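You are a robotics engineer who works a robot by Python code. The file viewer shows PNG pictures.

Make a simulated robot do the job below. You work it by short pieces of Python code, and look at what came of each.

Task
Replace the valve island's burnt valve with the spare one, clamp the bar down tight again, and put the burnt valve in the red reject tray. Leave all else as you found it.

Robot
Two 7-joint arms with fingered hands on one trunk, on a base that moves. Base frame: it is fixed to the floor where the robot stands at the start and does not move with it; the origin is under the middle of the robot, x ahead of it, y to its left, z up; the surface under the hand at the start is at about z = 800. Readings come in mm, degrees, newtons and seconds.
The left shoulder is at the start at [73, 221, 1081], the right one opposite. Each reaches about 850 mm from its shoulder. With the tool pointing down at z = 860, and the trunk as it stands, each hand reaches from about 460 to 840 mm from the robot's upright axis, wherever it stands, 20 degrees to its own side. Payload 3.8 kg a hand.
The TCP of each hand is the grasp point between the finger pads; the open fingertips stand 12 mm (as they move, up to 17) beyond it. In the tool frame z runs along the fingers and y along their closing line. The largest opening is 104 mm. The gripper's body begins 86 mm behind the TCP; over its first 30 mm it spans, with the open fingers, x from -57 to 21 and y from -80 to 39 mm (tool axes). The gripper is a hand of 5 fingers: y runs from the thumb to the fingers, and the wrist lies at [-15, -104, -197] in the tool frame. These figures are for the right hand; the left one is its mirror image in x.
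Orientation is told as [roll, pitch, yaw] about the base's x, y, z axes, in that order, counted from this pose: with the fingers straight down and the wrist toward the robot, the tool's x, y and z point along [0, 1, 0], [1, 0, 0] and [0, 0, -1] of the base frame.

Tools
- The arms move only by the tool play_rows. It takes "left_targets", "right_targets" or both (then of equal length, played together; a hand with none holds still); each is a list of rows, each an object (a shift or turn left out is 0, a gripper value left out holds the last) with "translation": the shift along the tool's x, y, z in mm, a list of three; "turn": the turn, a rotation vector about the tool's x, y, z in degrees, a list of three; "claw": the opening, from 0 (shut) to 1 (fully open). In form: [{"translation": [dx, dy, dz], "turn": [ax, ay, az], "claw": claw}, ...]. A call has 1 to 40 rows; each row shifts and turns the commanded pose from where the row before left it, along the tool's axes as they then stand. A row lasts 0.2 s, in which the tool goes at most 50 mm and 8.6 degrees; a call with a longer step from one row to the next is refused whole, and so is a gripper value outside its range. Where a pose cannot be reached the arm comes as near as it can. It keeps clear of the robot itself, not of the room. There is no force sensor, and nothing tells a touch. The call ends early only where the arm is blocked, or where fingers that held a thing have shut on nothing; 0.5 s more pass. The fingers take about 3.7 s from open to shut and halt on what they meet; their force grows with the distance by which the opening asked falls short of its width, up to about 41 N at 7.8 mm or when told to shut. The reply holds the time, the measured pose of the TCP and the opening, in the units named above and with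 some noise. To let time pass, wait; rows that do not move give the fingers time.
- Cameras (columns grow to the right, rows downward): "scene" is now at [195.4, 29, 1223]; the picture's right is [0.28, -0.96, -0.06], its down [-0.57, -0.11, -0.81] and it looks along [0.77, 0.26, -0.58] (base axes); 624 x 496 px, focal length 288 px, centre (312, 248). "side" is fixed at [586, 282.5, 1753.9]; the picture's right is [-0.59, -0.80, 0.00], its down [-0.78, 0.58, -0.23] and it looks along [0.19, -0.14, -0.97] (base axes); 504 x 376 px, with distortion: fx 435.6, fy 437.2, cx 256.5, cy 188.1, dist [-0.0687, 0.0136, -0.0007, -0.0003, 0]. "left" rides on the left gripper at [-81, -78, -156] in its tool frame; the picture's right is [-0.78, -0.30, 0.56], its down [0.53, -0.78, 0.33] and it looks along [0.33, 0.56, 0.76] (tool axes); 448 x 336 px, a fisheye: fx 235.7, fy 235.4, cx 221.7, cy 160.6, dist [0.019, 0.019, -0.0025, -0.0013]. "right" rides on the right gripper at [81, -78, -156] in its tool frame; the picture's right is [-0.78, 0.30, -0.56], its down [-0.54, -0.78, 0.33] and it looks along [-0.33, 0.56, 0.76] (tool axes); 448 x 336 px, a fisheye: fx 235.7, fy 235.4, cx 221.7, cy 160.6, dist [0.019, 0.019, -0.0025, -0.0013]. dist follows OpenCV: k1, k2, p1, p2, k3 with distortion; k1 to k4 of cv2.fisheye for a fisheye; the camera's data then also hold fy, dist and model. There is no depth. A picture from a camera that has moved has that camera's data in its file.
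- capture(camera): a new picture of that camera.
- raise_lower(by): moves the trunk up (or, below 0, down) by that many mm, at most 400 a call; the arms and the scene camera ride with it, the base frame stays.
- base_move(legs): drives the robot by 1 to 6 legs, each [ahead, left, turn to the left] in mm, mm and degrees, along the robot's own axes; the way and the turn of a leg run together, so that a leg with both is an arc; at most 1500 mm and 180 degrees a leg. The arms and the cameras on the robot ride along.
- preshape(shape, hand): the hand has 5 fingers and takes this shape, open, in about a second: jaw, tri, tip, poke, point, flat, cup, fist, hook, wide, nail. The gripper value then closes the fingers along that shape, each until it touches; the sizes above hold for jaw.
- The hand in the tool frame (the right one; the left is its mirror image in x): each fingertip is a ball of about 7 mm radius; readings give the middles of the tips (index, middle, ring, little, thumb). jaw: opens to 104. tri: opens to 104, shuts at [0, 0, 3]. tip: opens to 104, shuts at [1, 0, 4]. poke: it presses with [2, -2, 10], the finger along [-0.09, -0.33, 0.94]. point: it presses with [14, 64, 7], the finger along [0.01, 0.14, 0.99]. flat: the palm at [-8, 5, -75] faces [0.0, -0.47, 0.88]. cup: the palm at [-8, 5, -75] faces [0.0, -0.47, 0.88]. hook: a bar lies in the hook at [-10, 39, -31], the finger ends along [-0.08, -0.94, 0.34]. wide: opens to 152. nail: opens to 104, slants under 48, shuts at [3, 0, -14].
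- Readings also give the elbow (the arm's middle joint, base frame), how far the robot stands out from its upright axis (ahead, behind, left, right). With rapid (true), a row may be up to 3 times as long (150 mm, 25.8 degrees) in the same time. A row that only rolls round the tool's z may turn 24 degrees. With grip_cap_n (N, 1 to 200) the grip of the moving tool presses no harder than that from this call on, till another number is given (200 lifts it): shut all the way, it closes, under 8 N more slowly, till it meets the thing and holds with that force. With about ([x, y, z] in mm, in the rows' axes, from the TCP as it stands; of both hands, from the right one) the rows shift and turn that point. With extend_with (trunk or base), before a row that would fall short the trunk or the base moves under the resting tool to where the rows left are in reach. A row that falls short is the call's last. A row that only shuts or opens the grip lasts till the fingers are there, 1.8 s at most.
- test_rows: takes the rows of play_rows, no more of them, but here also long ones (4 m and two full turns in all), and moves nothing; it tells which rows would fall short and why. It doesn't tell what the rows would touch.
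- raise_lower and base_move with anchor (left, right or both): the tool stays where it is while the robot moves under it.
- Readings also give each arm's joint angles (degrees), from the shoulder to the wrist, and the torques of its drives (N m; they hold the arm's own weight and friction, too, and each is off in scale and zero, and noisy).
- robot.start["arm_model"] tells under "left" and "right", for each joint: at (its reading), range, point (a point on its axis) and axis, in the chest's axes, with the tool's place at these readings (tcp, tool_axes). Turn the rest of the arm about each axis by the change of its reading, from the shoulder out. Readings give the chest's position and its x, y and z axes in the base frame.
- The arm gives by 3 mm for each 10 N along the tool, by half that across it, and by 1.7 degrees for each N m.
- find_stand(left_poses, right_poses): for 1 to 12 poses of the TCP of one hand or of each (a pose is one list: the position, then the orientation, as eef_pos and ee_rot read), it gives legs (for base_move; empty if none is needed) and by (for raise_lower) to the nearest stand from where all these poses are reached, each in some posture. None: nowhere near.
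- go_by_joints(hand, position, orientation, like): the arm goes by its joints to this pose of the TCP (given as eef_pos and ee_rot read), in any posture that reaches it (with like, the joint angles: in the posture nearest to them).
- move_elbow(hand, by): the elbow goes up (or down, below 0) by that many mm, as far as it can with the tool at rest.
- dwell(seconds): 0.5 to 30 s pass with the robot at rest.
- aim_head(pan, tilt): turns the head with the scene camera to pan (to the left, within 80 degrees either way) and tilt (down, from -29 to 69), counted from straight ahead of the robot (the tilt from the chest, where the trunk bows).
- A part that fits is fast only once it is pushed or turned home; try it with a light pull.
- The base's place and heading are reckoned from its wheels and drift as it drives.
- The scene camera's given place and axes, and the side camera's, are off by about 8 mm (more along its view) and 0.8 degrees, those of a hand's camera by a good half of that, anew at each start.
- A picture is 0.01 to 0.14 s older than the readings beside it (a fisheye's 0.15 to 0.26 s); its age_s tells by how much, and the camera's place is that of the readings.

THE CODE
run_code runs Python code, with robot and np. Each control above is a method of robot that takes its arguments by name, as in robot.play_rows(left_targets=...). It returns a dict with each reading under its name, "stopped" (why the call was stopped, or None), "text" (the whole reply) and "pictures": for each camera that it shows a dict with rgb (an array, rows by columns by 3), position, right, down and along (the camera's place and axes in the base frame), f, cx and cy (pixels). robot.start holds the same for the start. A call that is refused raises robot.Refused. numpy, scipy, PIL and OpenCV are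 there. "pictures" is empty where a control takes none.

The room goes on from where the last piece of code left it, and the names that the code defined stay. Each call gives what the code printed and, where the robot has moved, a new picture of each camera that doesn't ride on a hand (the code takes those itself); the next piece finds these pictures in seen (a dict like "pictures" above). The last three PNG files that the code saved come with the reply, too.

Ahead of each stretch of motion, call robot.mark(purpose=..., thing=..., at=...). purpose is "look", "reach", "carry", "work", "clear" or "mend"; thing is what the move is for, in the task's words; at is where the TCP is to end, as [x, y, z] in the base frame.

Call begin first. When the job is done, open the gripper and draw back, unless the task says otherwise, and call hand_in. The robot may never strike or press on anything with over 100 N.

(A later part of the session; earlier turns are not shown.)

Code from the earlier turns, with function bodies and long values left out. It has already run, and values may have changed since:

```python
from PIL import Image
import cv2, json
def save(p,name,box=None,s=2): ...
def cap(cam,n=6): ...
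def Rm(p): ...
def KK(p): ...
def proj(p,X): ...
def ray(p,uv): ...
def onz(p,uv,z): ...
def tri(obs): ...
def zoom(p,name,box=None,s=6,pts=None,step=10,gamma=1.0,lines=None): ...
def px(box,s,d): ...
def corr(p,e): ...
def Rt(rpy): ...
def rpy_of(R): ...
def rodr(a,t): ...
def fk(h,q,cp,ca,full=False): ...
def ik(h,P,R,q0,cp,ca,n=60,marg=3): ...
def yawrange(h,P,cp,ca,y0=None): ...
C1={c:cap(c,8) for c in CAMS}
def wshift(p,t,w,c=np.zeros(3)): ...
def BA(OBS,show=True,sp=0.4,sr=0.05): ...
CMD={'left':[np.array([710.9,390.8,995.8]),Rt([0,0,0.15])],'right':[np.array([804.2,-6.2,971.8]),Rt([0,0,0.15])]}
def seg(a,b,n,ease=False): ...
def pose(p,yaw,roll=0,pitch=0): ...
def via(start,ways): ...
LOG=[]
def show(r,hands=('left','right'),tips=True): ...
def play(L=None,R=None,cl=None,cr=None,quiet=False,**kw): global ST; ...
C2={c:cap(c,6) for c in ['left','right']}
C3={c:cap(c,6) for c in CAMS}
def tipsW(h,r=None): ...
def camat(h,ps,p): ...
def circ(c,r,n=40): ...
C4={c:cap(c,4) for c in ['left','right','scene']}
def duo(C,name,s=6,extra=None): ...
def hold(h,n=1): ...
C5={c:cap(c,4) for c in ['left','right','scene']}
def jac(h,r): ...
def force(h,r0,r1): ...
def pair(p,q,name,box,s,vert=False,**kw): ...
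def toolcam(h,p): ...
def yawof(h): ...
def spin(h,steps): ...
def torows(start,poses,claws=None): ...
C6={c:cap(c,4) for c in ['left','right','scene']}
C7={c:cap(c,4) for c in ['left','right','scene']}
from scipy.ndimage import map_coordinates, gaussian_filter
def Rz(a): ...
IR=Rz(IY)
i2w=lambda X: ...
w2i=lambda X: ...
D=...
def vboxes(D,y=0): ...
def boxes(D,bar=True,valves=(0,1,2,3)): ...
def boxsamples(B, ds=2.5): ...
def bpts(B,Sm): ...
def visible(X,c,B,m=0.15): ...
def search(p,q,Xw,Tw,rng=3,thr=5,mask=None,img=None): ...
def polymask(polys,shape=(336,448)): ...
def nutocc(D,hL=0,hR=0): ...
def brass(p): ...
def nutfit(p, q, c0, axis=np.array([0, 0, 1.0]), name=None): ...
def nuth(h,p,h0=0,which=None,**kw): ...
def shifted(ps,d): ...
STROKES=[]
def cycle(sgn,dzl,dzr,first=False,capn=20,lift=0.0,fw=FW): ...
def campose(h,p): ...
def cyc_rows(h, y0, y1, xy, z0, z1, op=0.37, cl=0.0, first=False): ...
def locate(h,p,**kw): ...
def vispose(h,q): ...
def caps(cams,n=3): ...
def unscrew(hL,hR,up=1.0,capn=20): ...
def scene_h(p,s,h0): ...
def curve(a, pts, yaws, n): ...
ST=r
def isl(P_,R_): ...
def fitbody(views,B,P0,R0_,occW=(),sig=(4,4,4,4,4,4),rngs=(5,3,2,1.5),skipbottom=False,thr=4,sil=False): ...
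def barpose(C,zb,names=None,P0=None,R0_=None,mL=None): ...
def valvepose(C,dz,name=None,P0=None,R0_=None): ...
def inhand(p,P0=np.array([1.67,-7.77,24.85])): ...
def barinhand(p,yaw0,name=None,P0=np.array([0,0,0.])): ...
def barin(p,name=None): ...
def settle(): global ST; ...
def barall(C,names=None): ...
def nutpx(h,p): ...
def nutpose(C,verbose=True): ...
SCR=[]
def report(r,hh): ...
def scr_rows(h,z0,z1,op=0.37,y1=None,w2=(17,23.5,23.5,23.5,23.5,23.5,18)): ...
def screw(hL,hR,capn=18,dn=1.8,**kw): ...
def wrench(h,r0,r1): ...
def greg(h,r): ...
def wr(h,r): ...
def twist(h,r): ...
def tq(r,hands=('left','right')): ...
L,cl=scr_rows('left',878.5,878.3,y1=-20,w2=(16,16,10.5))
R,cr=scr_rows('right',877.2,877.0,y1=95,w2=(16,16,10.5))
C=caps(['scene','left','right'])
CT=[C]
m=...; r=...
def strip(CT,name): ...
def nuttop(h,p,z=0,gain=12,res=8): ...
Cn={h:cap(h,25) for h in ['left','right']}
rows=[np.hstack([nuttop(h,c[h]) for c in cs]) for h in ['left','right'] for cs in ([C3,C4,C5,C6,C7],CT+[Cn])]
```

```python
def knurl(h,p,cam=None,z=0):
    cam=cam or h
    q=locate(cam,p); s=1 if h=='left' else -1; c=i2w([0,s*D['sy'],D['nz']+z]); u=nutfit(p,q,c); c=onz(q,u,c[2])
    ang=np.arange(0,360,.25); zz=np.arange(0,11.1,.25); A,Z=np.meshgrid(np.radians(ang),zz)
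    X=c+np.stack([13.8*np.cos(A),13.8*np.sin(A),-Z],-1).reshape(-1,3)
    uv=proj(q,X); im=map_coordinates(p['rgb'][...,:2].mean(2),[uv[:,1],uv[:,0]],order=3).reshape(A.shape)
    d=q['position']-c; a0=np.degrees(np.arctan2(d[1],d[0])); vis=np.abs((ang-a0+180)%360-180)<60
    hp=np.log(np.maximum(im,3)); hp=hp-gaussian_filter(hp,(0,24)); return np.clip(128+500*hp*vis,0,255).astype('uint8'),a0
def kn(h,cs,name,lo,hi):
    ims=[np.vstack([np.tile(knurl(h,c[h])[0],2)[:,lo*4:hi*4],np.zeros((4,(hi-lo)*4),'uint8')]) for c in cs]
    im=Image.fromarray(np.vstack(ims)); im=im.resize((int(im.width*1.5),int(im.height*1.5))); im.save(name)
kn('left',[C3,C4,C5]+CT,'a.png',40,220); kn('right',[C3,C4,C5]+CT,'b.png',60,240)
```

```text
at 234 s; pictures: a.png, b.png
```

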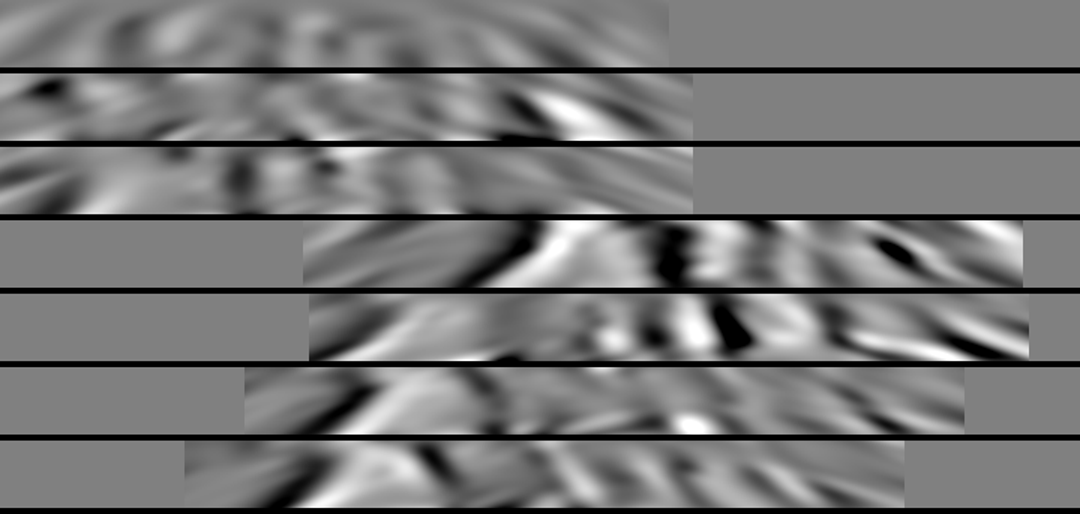

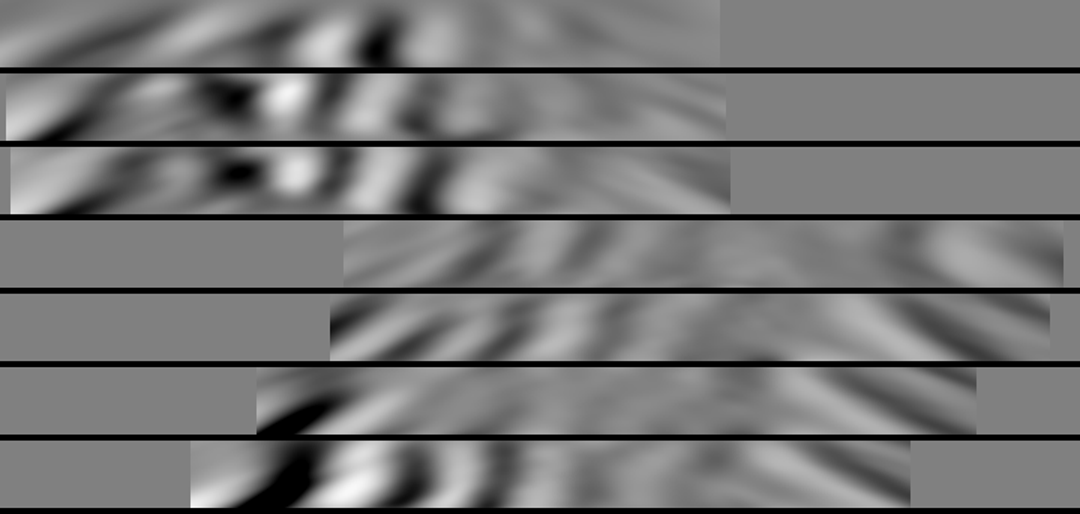

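```python
done={'left':False,'right':False}
for k in range(3):
    hs=[h for h in done if not done[h]]
    if not hs: break
    r=play(spin('left',[-4,-4,-3.5]) if 'left' in hs else None,spin('right',[-4,-4,-2.5]) if 'right' in hs else None,quiet=True); m=tq(r)
    CT.append(caps(['left','right']))
    for h in hs:
        if twist(h,r)>15 or np.linalg.norm(wr(h,r)[:2])>11: done[h]=True
    if r['stopped']: break
strip(CT[-4:],'a.png')
```

```text
left yaw -106 [-0.2, -0.6, -106.2] wrench [-7.34 -1.95  4.81  0.13] twist 2.7 w 16.9 [[-7.1, 17.1, 3.9], [7.9, 16.0, 3.7], [-1.2, -17.5, 1.9]]
   right yaw 6 [0.4, -0.5, 5.6] wrench [15.09 11.6  -3.22  0.19] twist -99.5 w 12.8 [[7.1, 9.3, 1.9], [-8.5, 11.4, 0.8], [15.7, 13.1, -11.2]]
t: 237.3
left_eef_pos: [690.3, 326.3, 878.2]
left_ee_rot: [-0.3, -0.6, -106.8]
left_grip_width: 16.9
left_shape: tri
left_fingertips: [[-7.1, 17.1, 3.9], [7.9, 16.0, 3.7], [24.9, -4.3, -65.0], [37.3, -5.1, -70.5], [-0.4, -19.0, 1.9]]
left_joint angles: [78.8, 65.5, -60.1, 90.5, 117.8, -93.5, -81.3]
left_joint torques: [8.32, 2.93, 10.84, 1.36, 0.55, 0.78, -0.21]
left_elbow: [420.3, 517.0, 1033.9]
right_eef_pos: [710.6, 138.2, 879.9]
right_ee_rot: [-0.2, -1.1, 4.5]
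right_grip_width: 3.1
right_shape: tri
right_fingertips: [[7.3, 8.2, 4.5], [-8.1, 3.6, 0.6], [-25.0, -5.3, -64.7], [-37.4, -5.6, -69.8], [16.3, 11.0, -7.0]]
right_joint angles: [111.9, 11.3, -98.8, 102.4, 58.7, -80.6, 91.9]
right_joint torques: [13.56, -3.63, 10.09, 3.68, 0.92, 0.98, 0.35]
right_elbow: [569.9, -208.2, 1122.2]
left joints allow a turn about the tool's z of: [100.0, -230.0]
trunk travel left (down, up): [-166.0, 291.0]
robot x, y, heading: [211.6, 43.5, 0.0]
stands out: [579.0, 373.0, 546.0, 337.0]
chest position: [245.4, 40.1, 1088.9]
chest axes: [[0.9751, 0.0025, -0.2216], [-0.0025, 1.0, 0.0001], [0.2216, 0.0004, 0.9751]]
head pan, tilt: [16.4, 23.2]
stopped in row 1 (right hand): the held thing left the tool; the commanded pose is now the measured one
   left yaw -118 [-0.3, -0.6, -106.8] wrench [-3.49  0.92  1.04  0.17] twist 1.3 w 16.9 [[-7.1, 17.1, 3.9], [7.9, 16.0, 3.7], [-0.4, -19.0, 1.9]]
   right yaw 6 [-0.2, -1.1, 4.5] wrench [11.2  -2.85 -3.61  0.07] twist -107.0 w 3.1 [[7.3, 8.2, 4.5], [-8.1, 3.6, 0.6], [16.3, 11.0, -7.0]]
at 237 s; pictures: scene, side, a.png
```

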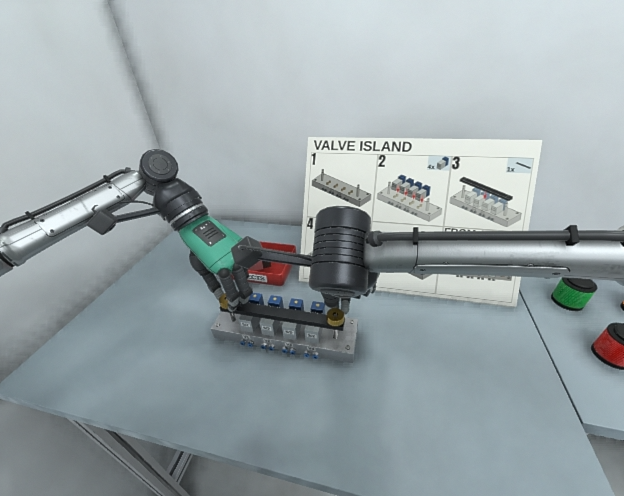

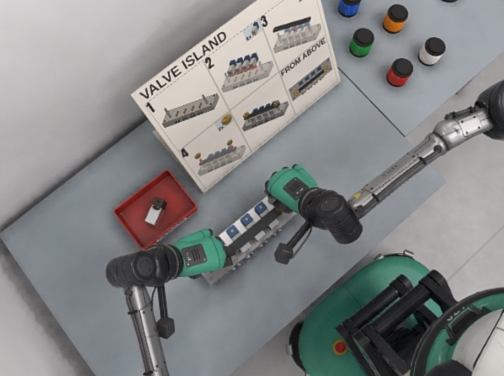

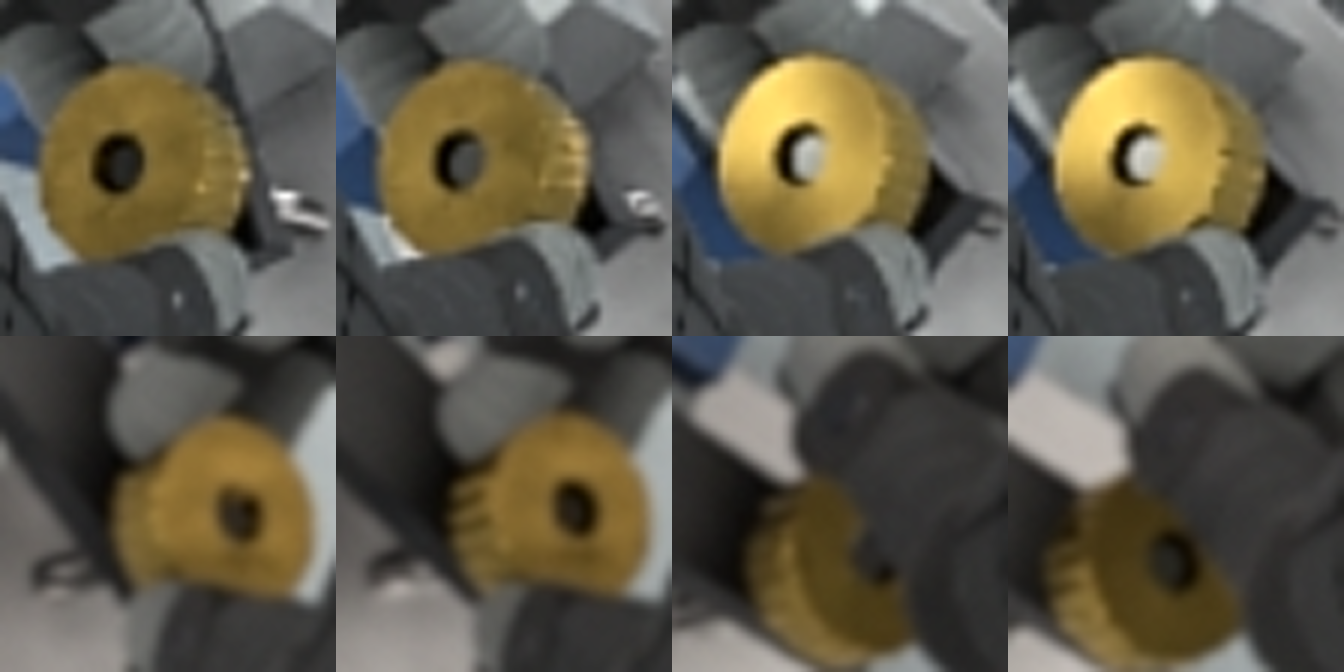

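```python
for h in ['left','right']:
    a=campose(h,CT[-1][h]); P_=(a[0]+np.array(ST[h+'_eef_pos']))/2; e=(rpy_of(a[1])+np.array(ST[h+'_ee_rot']))/2; CMD[h]=[P_,Rt(e)]; print(h,P_,e)
NLc=np.array([688.9,325.7]);NRc=np.array([698.9,142.2])
robot.mark(purpose='mend',thing='thumb nuts (regrip after the thumb slipped)',at=[*NRc,876.5])
L=hold('left',2)+[pose([*NLc,878],-103)]+[pose([*NLc,878],y) for y in (-90,-68,-46,-24,-8)]+[pose([*NLc,z],y) for z,y in ((877,0),(876.3,4),(876.3,5),(876.3,5),(876.3,5))]
R=[pose(CMD['right'][0]+[0,0,5],5),pose([707,140,892],6),pose([*NRc,894],12)]+[pose([*NRc,894],y) for y in (25,47,69,91,107)]+[pose([*NRc,z],y) for z,y in ((888,115),(880,119),(876.3,120),(876.3,120),(876.3,120))]
r=play(L,R,0.38,0.38); tq(r)
C=caps(['scene','left','right'],8); C40=C
for h in ['left','right']:
    u=nutpx(h,C[h]); print(h,u,onz(toolcam(h,C[h]),u,-3.5),nuth(h,C[h]))
print(scene_h(C['scene'],1,-1),scene_h(C['scene'],-1,-1))
duo(C,'a.png'); zoom(C['scene'],'b.png',(195,265,375,375),6)
```

```text
left [690.32 326.15 877.59] [  -0.31   -0.57 -106.75]
right [710.01 138.46 880.16] [-0.1  -1.02  4.46]
t 240.7 stopped None
left [688.4, 326.2, 876.1] [-0.1, -0.4, 4.6] err [-0.5  0.5 -0.2] w 39.7 elb [334.5, 549.7, 1065.3]
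   tips [[-8.6, 26.8, 4.5], [8.7, 27.2, 4.5], [24.9, -6.7, -55.1], [35.6, -7.0, -61.5], [0.4, -27.9, 4.0]] 
   q [70.4, 84.8, -58.3, 132.1, 57.2, -68.7, 56.5] tq [5.62, 4.63, 9.96, 0.25, -0.74, 0.44, 0.05]
right [694.4, 144.6, 878.0] [0.0, 0.1, 120.5] err [-4.5  2.4  1.7] w 40.8 elb [572.2, -210.7, 1052.0]
   tips [[9.2, 26.2, 4.5], [-8.3, 26.7, 3.4], [-25.3, -7.0, -56.1], [-36.4, -8.6, -61.3], [0.1, -27.8, 3.1]] 
   q [96.1, 11.3, -81.5, 72.8, 113.9, -76.4, -62.2] tq [16.09, -0.43, 7.63, 1.31, 0.67, 0.32, 0.27]
   left yaw 5 [-0.1, -0.4, 4.6] wrench [-0.35 -0.35  0.94 -0.01] twist -0.4 w 39.7 [[-8.6, 26.8, 4.5], [8.7, 27.2, 4.5], [0.4, -27.9, 4.0]]
   right yaw 120 [0.0, 0.1, 120.5] wrench [-0.05  0.12 -0.04  0.02] twist 0.4 w 40.8 [[9.2, 26.2, 4.5], [-8.3, 26.7, 3.4], [0.1, -27.8, 3.1]]
left [220.49 202.07] [-2.08  0.52 -3.5 ] (array([-0.04,  0.04, -0.39]), array([220.6, 202.1]), (376, 0.21))
right [225.15 202.62] [-4.17 -4.88 -3.5 ] (array([ 0.33, -0.11,  1.05]), array([225.1 , 202.58]), (72, 0.1))
0.49 -1.67
at 241 s; pictures: scene, side, a.png, b.png
```

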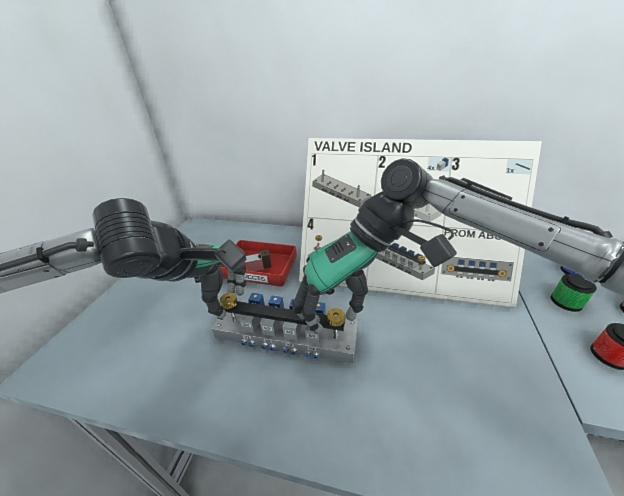

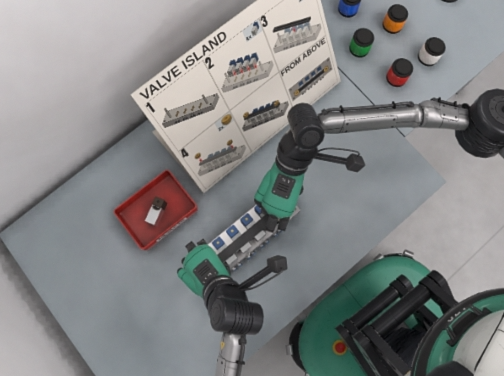

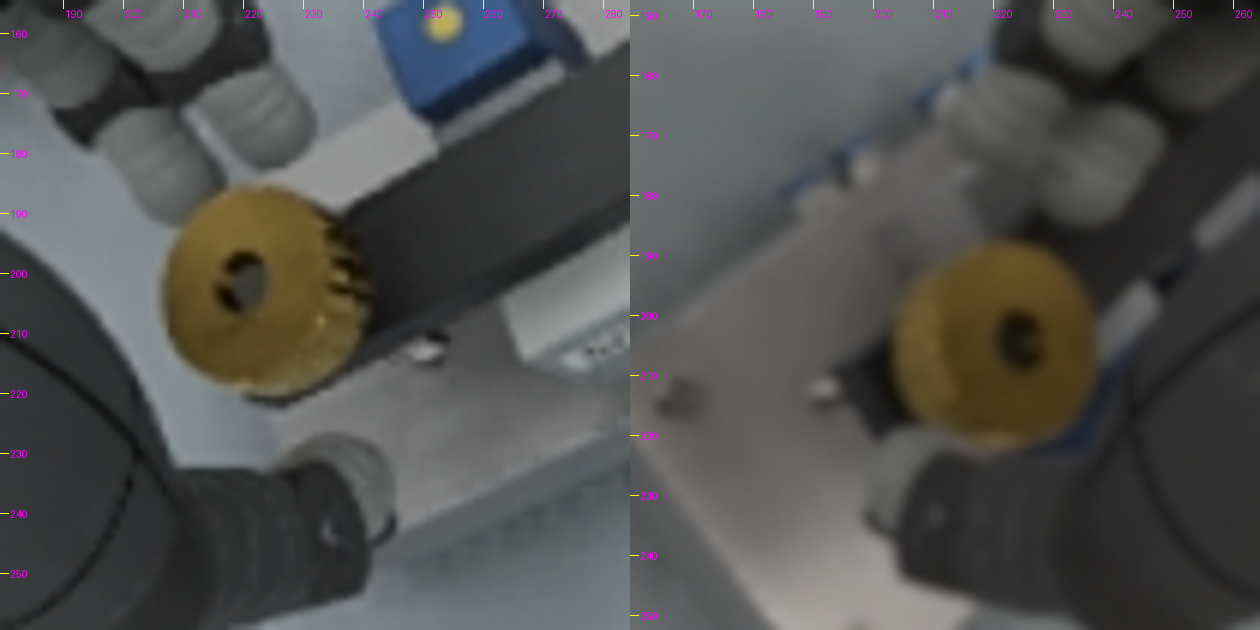

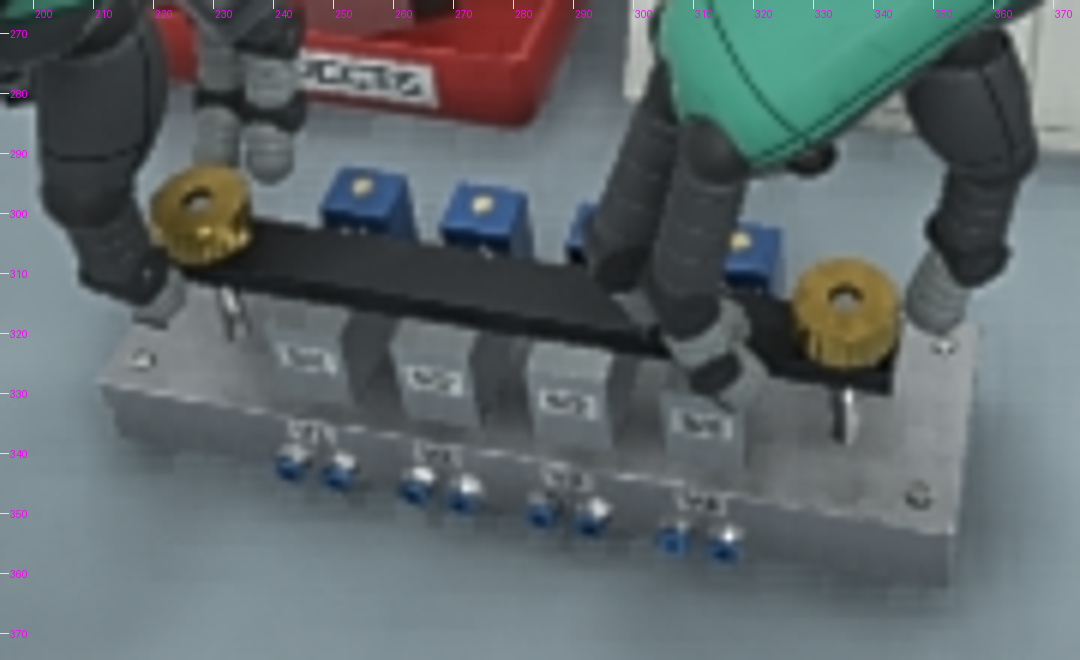

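```python
for c in (C1,C2 if 'scene' in C2 else C1,C40): print([nuth('scene',c['scene'],0,w)[0] for w in ('left','right')])
CMD['right'][0]+=[-4.7,2.2,1.4]
NLc=np.array([689.0,324.9])
robot.mark(purpose='work',thing='thumb nuts (tighten)',at=[*NLc,876])
L=[pose([*NLc,876],5)]*3;R=[pose([*NRc,876],120)]*3
r=play(L,R,[.38,.38,0],[.38,.38,0],quiet=True,grip_cap_n=38); tq(r)
CT=[caps(['left','right'])]
done={'left':False,'right':False}
for k in range(3):
    hs=[h for h in done if not done[h]]
    if not hs: break
    st=[-6,-6,-4]
    r=play(spin('left',st) if 'left' in hs else None,spin('right',st) if 'right' in hs else None,quiet=True); print(r['t']); m=tq(r)
    CT.append(caps(['left','right']))
    for h in hs:
        if twist(h,r)>13 or np.linalg.norm(wr(h,r)[:2])>10 or r[h+'_grip_width']<14: done[h]=True
    if r['stopped'] or any(done.values()): break
strip(CT[-4:],'a.png')
```

```text
[array([-0.35,  0.45, -1.69]), array([ 0.01, -0.04, -0.99])]
[array([-0.35,  0.45, -1.69]), array([ 0.01, -0.04, -0.99])]
[array([ 0.2 , -0.26, -3.66]), array([ 0.  , -0.02, -2.42])]
   left yaw 5 [-0.1, -0.5, 4.4] wrench [ 0.97 -1.43  0.44 -0.13] twist -0.1 w 15.2 [[-7.3, 16.0, 4.4], [9.8, 16.1, 3.8], [1.3, -17.5, 1.5]]
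   right yaw 120 [0.2, 0.0, 120.5] wrench [-2.46 -1.62  1.5   0.07] twist -3.9 w 15.6 [[8.6, 13.3, 3.5], [-10.9, 15.1, 2.4], [1.1, -18.7, 2.1]]
244.2
   left yaw -11 [0.1, -0.8, -11.1] wrench [ 4.13  4.29 -0.99  0.26] twist 10.1 w 14.8 [[-10.1, 14.6, 4.4], [9.7, 13.6, 3.9], [-5.7, -16.9, 1.2]]
   right yaw 104 [0.3, -0.5, 104.8] wrench [-4.96 -3.02  2.28  0.17] twist 7.3 w 13.2 [[9.8, 11.3, 3.6], [-10.9, 15.1, 2.4], [-4.7, -19.3, 1.7]]
at 244 s; pictures: scene, side, a.png
```

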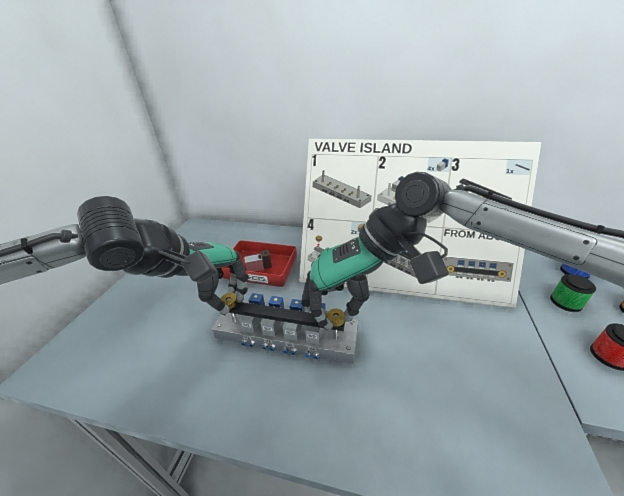

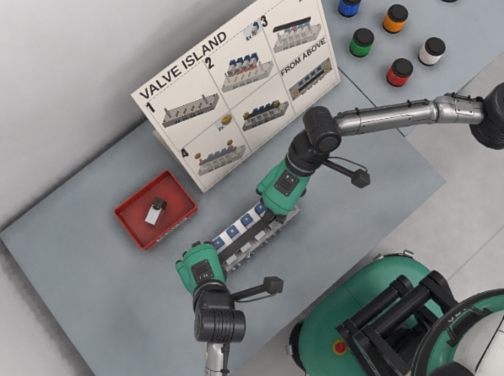

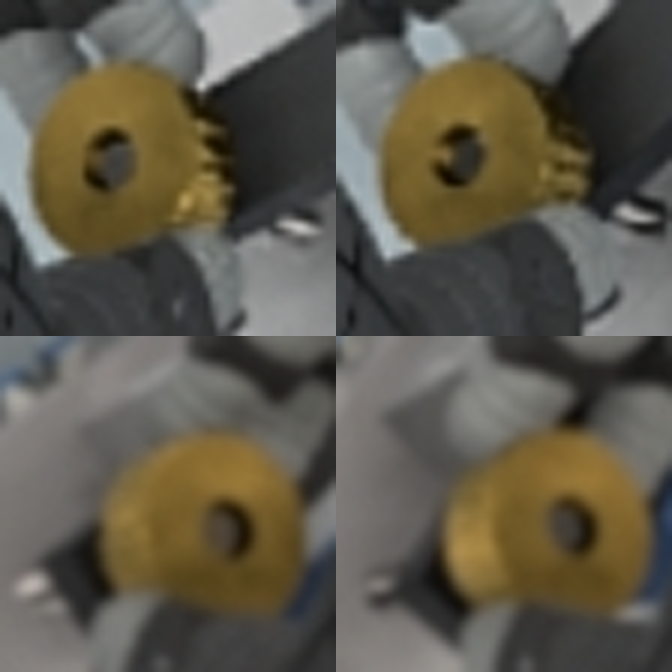

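```python
r=play(spin('left',[-5,-4]),spin('right',[-5,-5]),quiet=True); print(r['t']); m=tq(r)
CT.append(caps(['left','right'])); strip(CT[-4:],'a.png')
```

```text
245.1
   left yaw -20 [0.1, -0.7, -20.2] wrench [ 4.21 -1.47 -2.38  0.16] twist 14.4 w 15.1 [[-6.1, 16.4, 4.4], [11.1, 13.9, 3.6], [-5.7, -16.9, 1.2]]
   right yaw 94 [0.3, -0.3, 95.2] wrench [-5.99 -0.48  1.56  0.26] twist 15.2 w 12.8 [[9.8, 9.3, 3.3], [-8.2, 15.3, 2.5], [-7.7, -18.9, 1.6]]
at 245 s; pictures: scene, side, a.png
```

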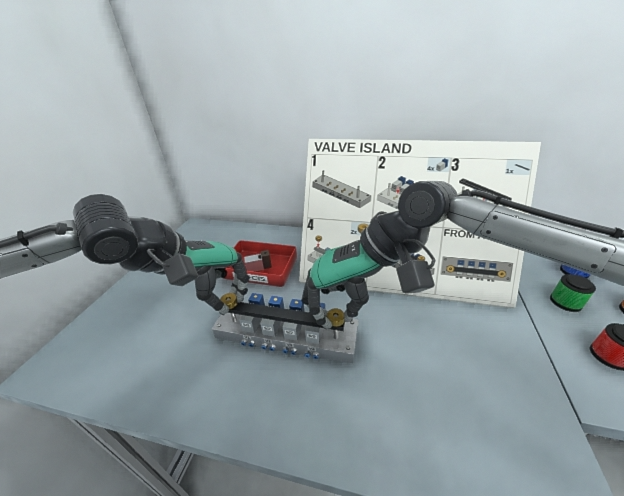

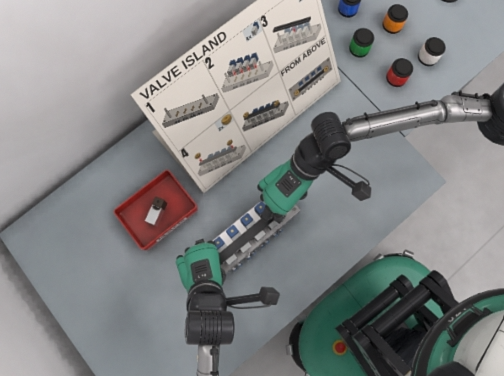

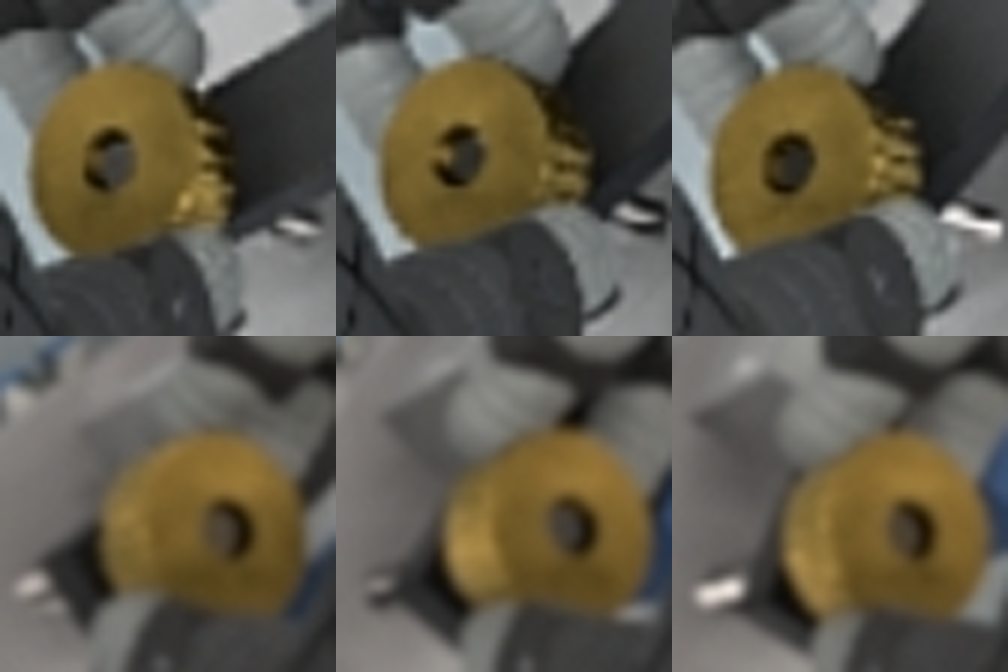

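```python
def holeview(h,p,res=20):
    tc=toolcam(h,p); u=nutpx(h,p); c=onz(tc,u,-2.5)
    d=c-tc['position']; tanv=np.hypot(d[0],d[1])/d[2]; d[2]=0; d/=np.linalg.norm(d); e2=np.cross([0,0,1.],d)
    g=np.arange(-7*res,7*res)/res; A,B=np.meshgrid(g,g[40:-40]); X=c+A.reshape(-1,1)*d+B.reshape(-1,1)*e2; uv=proj(tc,X)
    im=np.stack([map_coordinates(p['rgb'][...,k],[uv[:,1],uv[:,0]],order=3).reshape(A.shape) for k in range(3)],-1)
    return im,g,tanv
sets={'orig':[C4,C5],'out1':[C6,C7],'out2':[STROKES[0][0]],'in8':[SCR[7][0]],'in9':[SCR[8][0]],'now':[Cn,C40]+CT}
import itertools
for h,nm in (('left','a.png'),('right','b.png')):
    tiles=[]
    for k,cs in sets.items():
        for c in cs:
            im,g,tv=holeview(h,c[h]); ch=(im[...,2]+3)/(im[...,0]+3)
            pr=ch[70:130].mean(0); lum=im[70:130].mean((0,2))
            w=np.clip(ch-np.median(ch[:,:30])-.1,0,None); cen=(w.sum(0)*g).sum()/w.sum()
            print(h,k,'grey area',round(w.sum()/400,2),'centroid',round(cen,2),'dark at',g[np.argmin(lum)])
            t=np.clip(255*(im/im.max())**.8,0,255).astype('uint8').copy(); cv2.putText(t,k,(5,20),0,.7,(255,0,0),2); t[:,::20]=t[:,::20]//1.3; tiles.append(t)
    while len(tiles)%4: tiles.append(0*tiles[0])
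    Image.fromarray(np.vstack([np.hstack(tiles[i:i+4]) for i in range(0,len(tiles),4)])).save(nm)
```

```text
left orig grey area 5.32 centroid 0.83 dark at 3.95
code84:18: RuntimeWarning: invalid value encountered in power
  t=np.clip(255*(im/im.max())**.8,0,255).astype('uint8').copy(); cv2.putText(t,k,(5,20),0,.7,(255,0,0),2); t[:,::20]=t[:,::20]//1.3; tiles.append(t)
code84:18: RuntimeWarning: invalid value encountered in cast
  t=np.clip(255*(im/im.max())**.8,0,255).astype('uint8').copy(); cv2.putText(t,k,(5,20),0,.7,(255,0,0),2); t[:,::20]=t[:,::20]//1.3; tiles.append(t)
left orig grey area 5.94 centroid -1.3 dark at 2.25
left out1 grey area 6.4 centroid -1.72 dark at 1.7
left out1 grey area 2.07 centroid -0.8 dark at 3.3
left out2 grey area 1.65 centroid -1.55 dark at -2.05
left in8 grey area 2.53 centroid -2.11 dark at 0.75
left in9 grey area 4.14 centroid -1.77 dark at 1.5
left now grey area 10.24 centroid -1.44 dark at 2.05
left now grey area 8.4 centroid -0.67 dark at 2.95
left now grey area 8.22 centroid -1.08 dark at 2.5
left now grey area 5.1 centroid -0.91 dark at -2.15
left now grey area 4.08 centroid -0.59 dark at 2.9
right orig grey area 1.11 centroid 0.15 dark at 3.1
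right orig grey area 4.98 centroid -1.21 dark at 1.9
right out1 grey area 4.78 centroid -1.39 dark at 2.25
right out1 grey area 1.78 centroid -0.39 dark at 2.45
right out2 grey area 1.36 centroid -1.79 dark at 2.75
right in8 grey area 3.14 centroid -0.77 dark at 1.85
right in9 grey area 4.21 centroid -1.43 dark at 1.1
right now grey area 0.8 centroid 0.42 dark at 2.6
right now grey area 1.88 centroid -2.22 dark at -1.45
right now grey area 3.93 centroid -1.02 dark at 2.55
right now grey area 6.66 centroid -1.13 dark at 2.4
right now grey area 3.06 centroid -0.93 dark at 2.4
at 245 s; pictures: a.png, b.png
```

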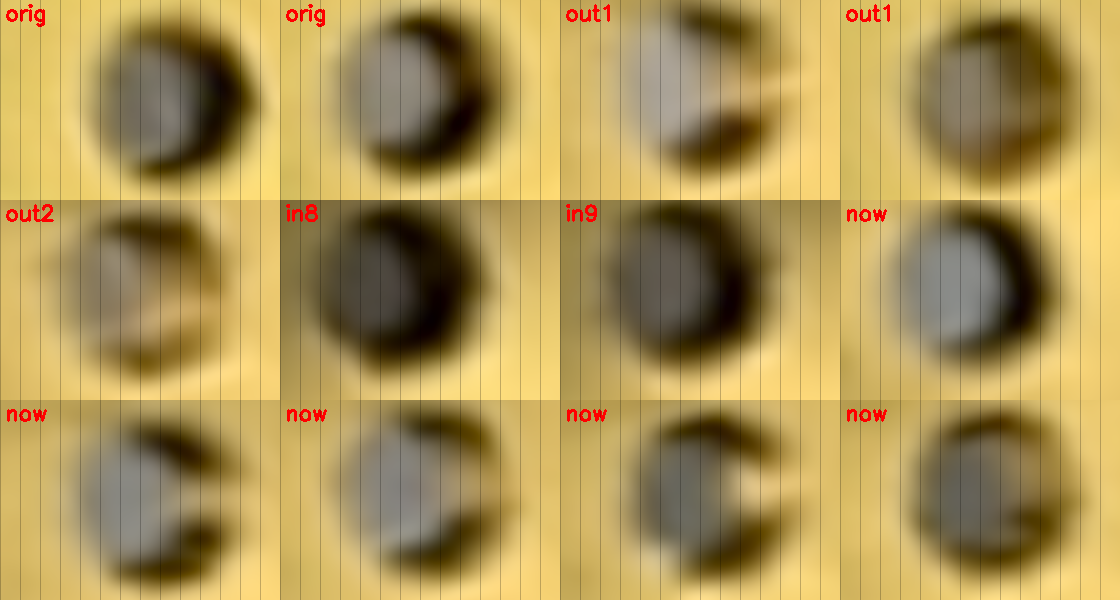

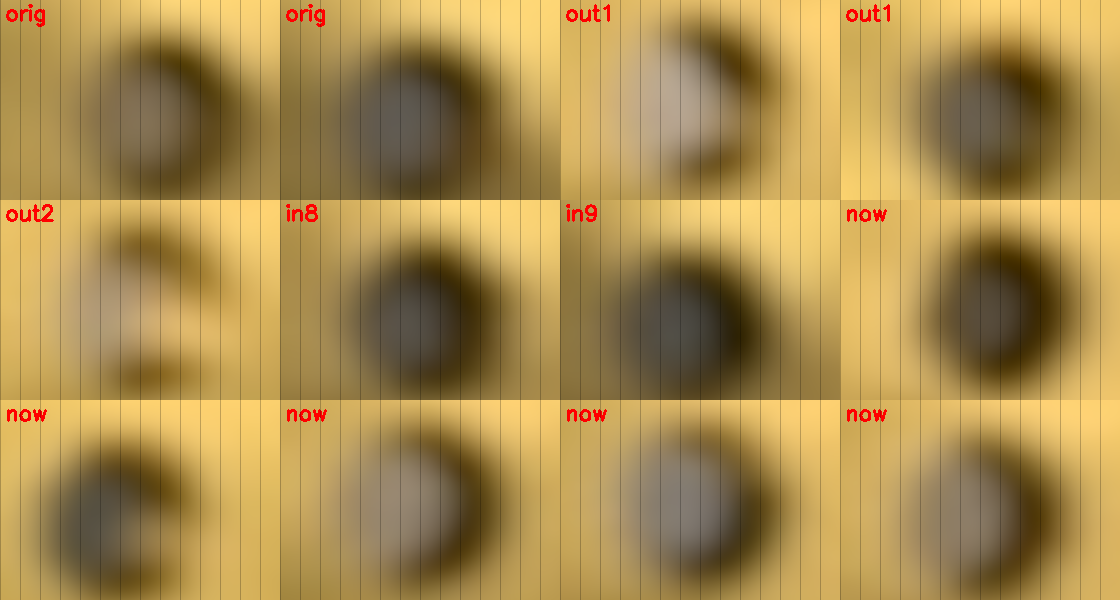

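```python
r=play(spin('left',[-4,-4,-4]),hold('right',3),None,0.40,quiet=True); print(r['t']); m=tq(r)
CT.append(caps(['left','right']))
for k in range(4):
    if r['stopped'] or abs(twist('left',r))>19 or r['left_grip_width']<12.5 or np.linalg.norm(wr('left',r)[:2])>11: break
    r=play(spin('left',[-5,-6,-4]),None,quiet=True); print(r['t']); m=tq(r,['left'])
    CT.append(caps(['left','right']))
strip(CT[-4:],'a.png')
```

```text
246.3
   left yaw -32 [0.5, -1.1, -31.3] wrench [4.03 6.58 0.49 0.67] twist 13.2 w 14.1 [[-8.1, 18.0, 5.3], [10.2, 11.9, 2.7], [-6.8, -18.6, 1.6]]
   right yaw 94 [0.1, -0.2, 94.6] wrench [ 0.1  -0.44  2.38 -0.01] twist 0.9 w 47.0 [[9.4, 33.1, 3.4], [-9.4, 34.4, 3.3], [-1.0, -30.0, 1.8]]
247.6
   left yaw -47 [1.2, -1.0, -45.7] wrench [14.82 10.6  -0.47  0.76] twist 25.8 w 12.6 [[-7.5, 19.0, 5.5], [8.5, 8.1, 1.9], [-14.4, -17.3, 1.9]]
at 248 s; pictures: scene, side, a.png
```

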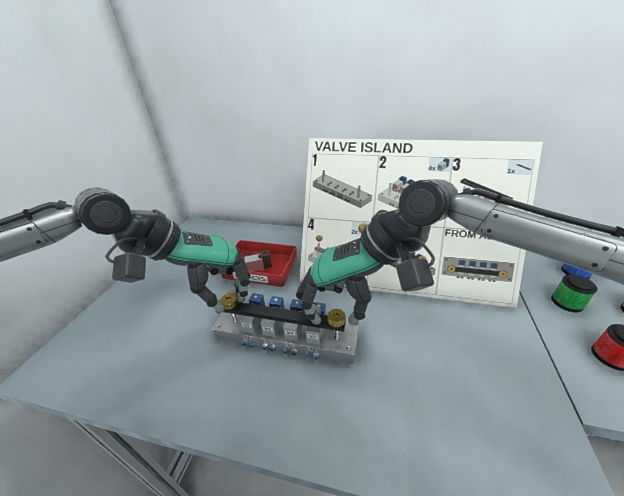

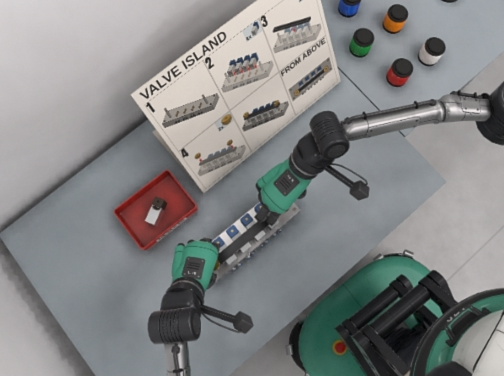

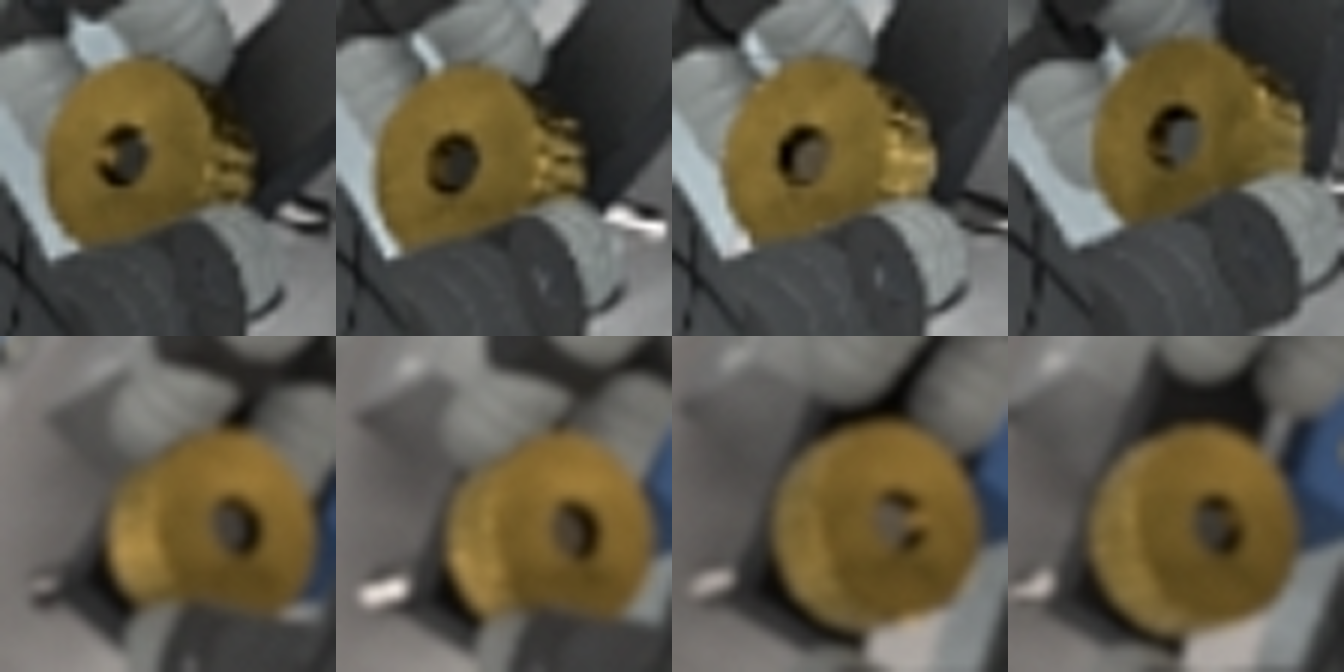

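```python
import inspect
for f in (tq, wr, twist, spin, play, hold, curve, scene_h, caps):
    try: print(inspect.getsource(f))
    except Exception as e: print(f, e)
print(CMD, NLc, NRc)
P=caps(['scene','side','left','right'],1)
print(type(P))
```

```text
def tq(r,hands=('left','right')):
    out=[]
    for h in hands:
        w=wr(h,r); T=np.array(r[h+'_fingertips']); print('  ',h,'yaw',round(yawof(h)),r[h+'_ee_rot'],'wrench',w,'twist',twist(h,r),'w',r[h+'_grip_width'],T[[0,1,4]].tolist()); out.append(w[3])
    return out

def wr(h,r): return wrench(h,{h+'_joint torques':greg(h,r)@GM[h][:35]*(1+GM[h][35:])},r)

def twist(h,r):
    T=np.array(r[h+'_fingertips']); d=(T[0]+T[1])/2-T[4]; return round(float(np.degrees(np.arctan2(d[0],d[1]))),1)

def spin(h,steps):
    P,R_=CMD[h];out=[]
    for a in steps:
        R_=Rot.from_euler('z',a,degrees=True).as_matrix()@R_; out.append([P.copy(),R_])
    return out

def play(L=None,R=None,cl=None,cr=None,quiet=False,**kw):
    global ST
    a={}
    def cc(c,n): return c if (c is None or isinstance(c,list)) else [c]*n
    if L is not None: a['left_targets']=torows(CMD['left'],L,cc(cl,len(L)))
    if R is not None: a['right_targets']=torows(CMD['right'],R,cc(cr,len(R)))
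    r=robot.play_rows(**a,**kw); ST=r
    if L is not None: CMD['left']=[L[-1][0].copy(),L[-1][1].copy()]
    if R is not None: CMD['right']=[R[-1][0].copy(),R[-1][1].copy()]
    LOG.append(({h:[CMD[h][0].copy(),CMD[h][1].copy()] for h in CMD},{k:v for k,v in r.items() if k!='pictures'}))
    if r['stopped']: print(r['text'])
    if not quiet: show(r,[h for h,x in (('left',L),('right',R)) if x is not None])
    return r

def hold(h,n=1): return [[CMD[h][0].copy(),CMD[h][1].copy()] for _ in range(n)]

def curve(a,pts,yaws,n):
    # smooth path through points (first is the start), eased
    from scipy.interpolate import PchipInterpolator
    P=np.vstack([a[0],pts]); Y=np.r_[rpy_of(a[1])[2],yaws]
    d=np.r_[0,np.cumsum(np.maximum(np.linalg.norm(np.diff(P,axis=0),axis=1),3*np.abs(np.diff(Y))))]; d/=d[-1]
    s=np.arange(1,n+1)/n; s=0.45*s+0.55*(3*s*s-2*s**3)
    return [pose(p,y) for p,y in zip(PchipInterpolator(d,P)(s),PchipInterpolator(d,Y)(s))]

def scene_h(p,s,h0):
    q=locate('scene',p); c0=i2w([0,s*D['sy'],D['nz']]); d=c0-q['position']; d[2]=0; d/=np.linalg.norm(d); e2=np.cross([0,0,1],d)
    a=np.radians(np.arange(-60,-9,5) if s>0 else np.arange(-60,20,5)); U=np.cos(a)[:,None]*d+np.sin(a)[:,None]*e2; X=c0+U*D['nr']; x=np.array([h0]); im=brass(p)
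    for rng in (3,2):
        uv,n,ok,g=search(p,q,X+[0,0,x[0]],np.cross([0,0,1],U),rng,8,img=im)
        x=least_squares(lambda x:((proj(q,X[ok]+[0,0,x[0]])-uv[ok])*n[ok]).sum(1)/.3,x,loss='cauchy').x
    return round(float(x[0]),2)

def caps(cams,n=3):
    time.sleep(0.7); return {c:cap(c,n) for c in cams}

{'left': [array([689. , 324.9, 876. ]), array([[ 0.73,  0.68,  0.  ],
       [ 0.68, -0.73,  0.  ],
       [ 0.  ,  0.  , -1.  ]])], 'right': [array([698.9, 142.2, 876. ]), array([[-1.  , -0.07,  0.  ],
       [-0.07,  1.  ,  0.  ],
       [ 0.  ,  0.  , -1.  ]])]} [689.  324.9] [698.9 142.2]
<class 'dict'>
at 248 s; pictures: none, as the robot has not moved
```

```python
zoom(P['scene'],'a.png',(175,235,395,385),5)
from PIL import Image
Image.fromarray(np.hstack([np.clip(P['left']['rgb'],0,255).astype('uint8'),np.clip(P['right']['rgb'],0,255).astype('uint8')])).resize((1792,672),Image.LANCZOS).save('b.png')
for c,r in LOG[-14:]:
    print(r.get('time'), np.round(c['right'][0],1), round(rpy_of(c['right'][1])[2]), r['right_ee_rot'], r['right_grip_width'], wr('right',r), twist('right',r), '| L', round(rpy_of(c['left'][1])[2]), r['left_grip_width'], wr('left',r), twist('left',r), r['stopped'])
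```

```text
None [698.  141.8 877.7] -15 [0.0, -0.1, -15.0] 16.4 [ 2.34 -0.62  0.13  0.09] -5.5 | L -130 16.0 [-0.87  2.87 -0.54  0.05] 1.5 None
None [698.  141.8 877. ] 95 [0.0, 0.2, 95.3] 15.9 [-5.13 -4.03  1.05  0.19] 8.6 | L -20 15.8 [ 0.86  4.93 -0.3   0.16] 4.5 None
None [698.  141.8 877. ] 40 [-0.5, -0.5, 39.3] 11.7 [ 12.92 -10.39  -1.86  -0.04] 20.4 | L -75 14.5 [1.47 5.45 0.42 0.28] 11.8 None
None [698.  141.8 877. ] 40 [-0.1, -0.2, 40.0] 16.7 [-1.46  1.85 -0.35 -0.02] 0.9 | L -75 16.2 [-6.54 -0.6   0.44  0.12] -7.3 None
None [698.  141.8 877. ] 28 [0.2, -0.2, 28.4] 14.4 [-6.15  5.3   0.07  0.08] 9.0 | L -85 16.4 [-1.41 -2.37  0.29  0.17] -0.4 None
None [698.  141.8 877. ] 16 [0.1, -0.4, 16.8] 13.5 [-3.25  6.14 -1.15  0.26] 10.9 | L -95 16.5 [-2.88 -2.78 -0.53  0.21] 4.2 None
None [698.  141.8 877. ] 6 [0.4, -0.5, 5.6] 12.8 [15.09 11.6  -3.22  0.19] -99.5 | L -106 16.9 [-7.34 -1.95  4.81  0.13] 2.7 None
None [698.  141.8 877. ] 6 [-0.2, -1.1, 4.5] 3.1 [11.2  -2.85 -3.61  0.07] -107.0 | L -118 16.9 [-3.49  0.92  1.04  0.17] 1.3 stopped in row 1 (right hand): the held thing left the tool; the commanded pose is now the measured one
None [698.9 142.2 876.3] 120 [0.0, 0.1, 120.5] 40.8 [-0.05  0.12 -0.04  0.02] 0.4 | L 5 39.7 [-0.35 -0.35  0.94 -0.01] -0.4 None
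None [698.9 142.2 876. ] 120 [0.2, 0.0, 120.5] 15.6 [-2.46 -1.62  1.5   0.07] -3.9 | L 5 15.2 [ 0.97 -1.43  0.44 -0.13] -0.1 None
None [698.9 142.2 876. ] 104 [0.3, -0.5, 104.8] 13.2 [-4.96 -3.02  2.28  0.17] 7.3 | L -11 14.8 [ 4.13  4.29 -0.99  0.26] 10.1 None
None [698.9 142.2 876. ] 94 [0.3, -0.3, 95.2] 12.8 [-5.99 -0.48  1.56  0.26] 15.2 | L -20 15.1 [ 4.21 -1.47 -2.38  0.16] 14.4 None
None [698.9 142.2 876. ] 94 [0.1, -0.2, 94.6] 47.0 [ 0.1  -0.44  2.38 -0.01] 0.9 | L -32 14.1 [4.03 6.58 0.49 0.67] 13.2 None
None [698.9 142.2 876. ] 94 [0.2, -0.3, 94.6] 43.1 [0.19 1.68 4.08 0.04] -0.6 | L -47 12.6 [14.82 10.6  -0.47  0.76] 25.8 None
at 248 s; pictures: a.png, b.png
```

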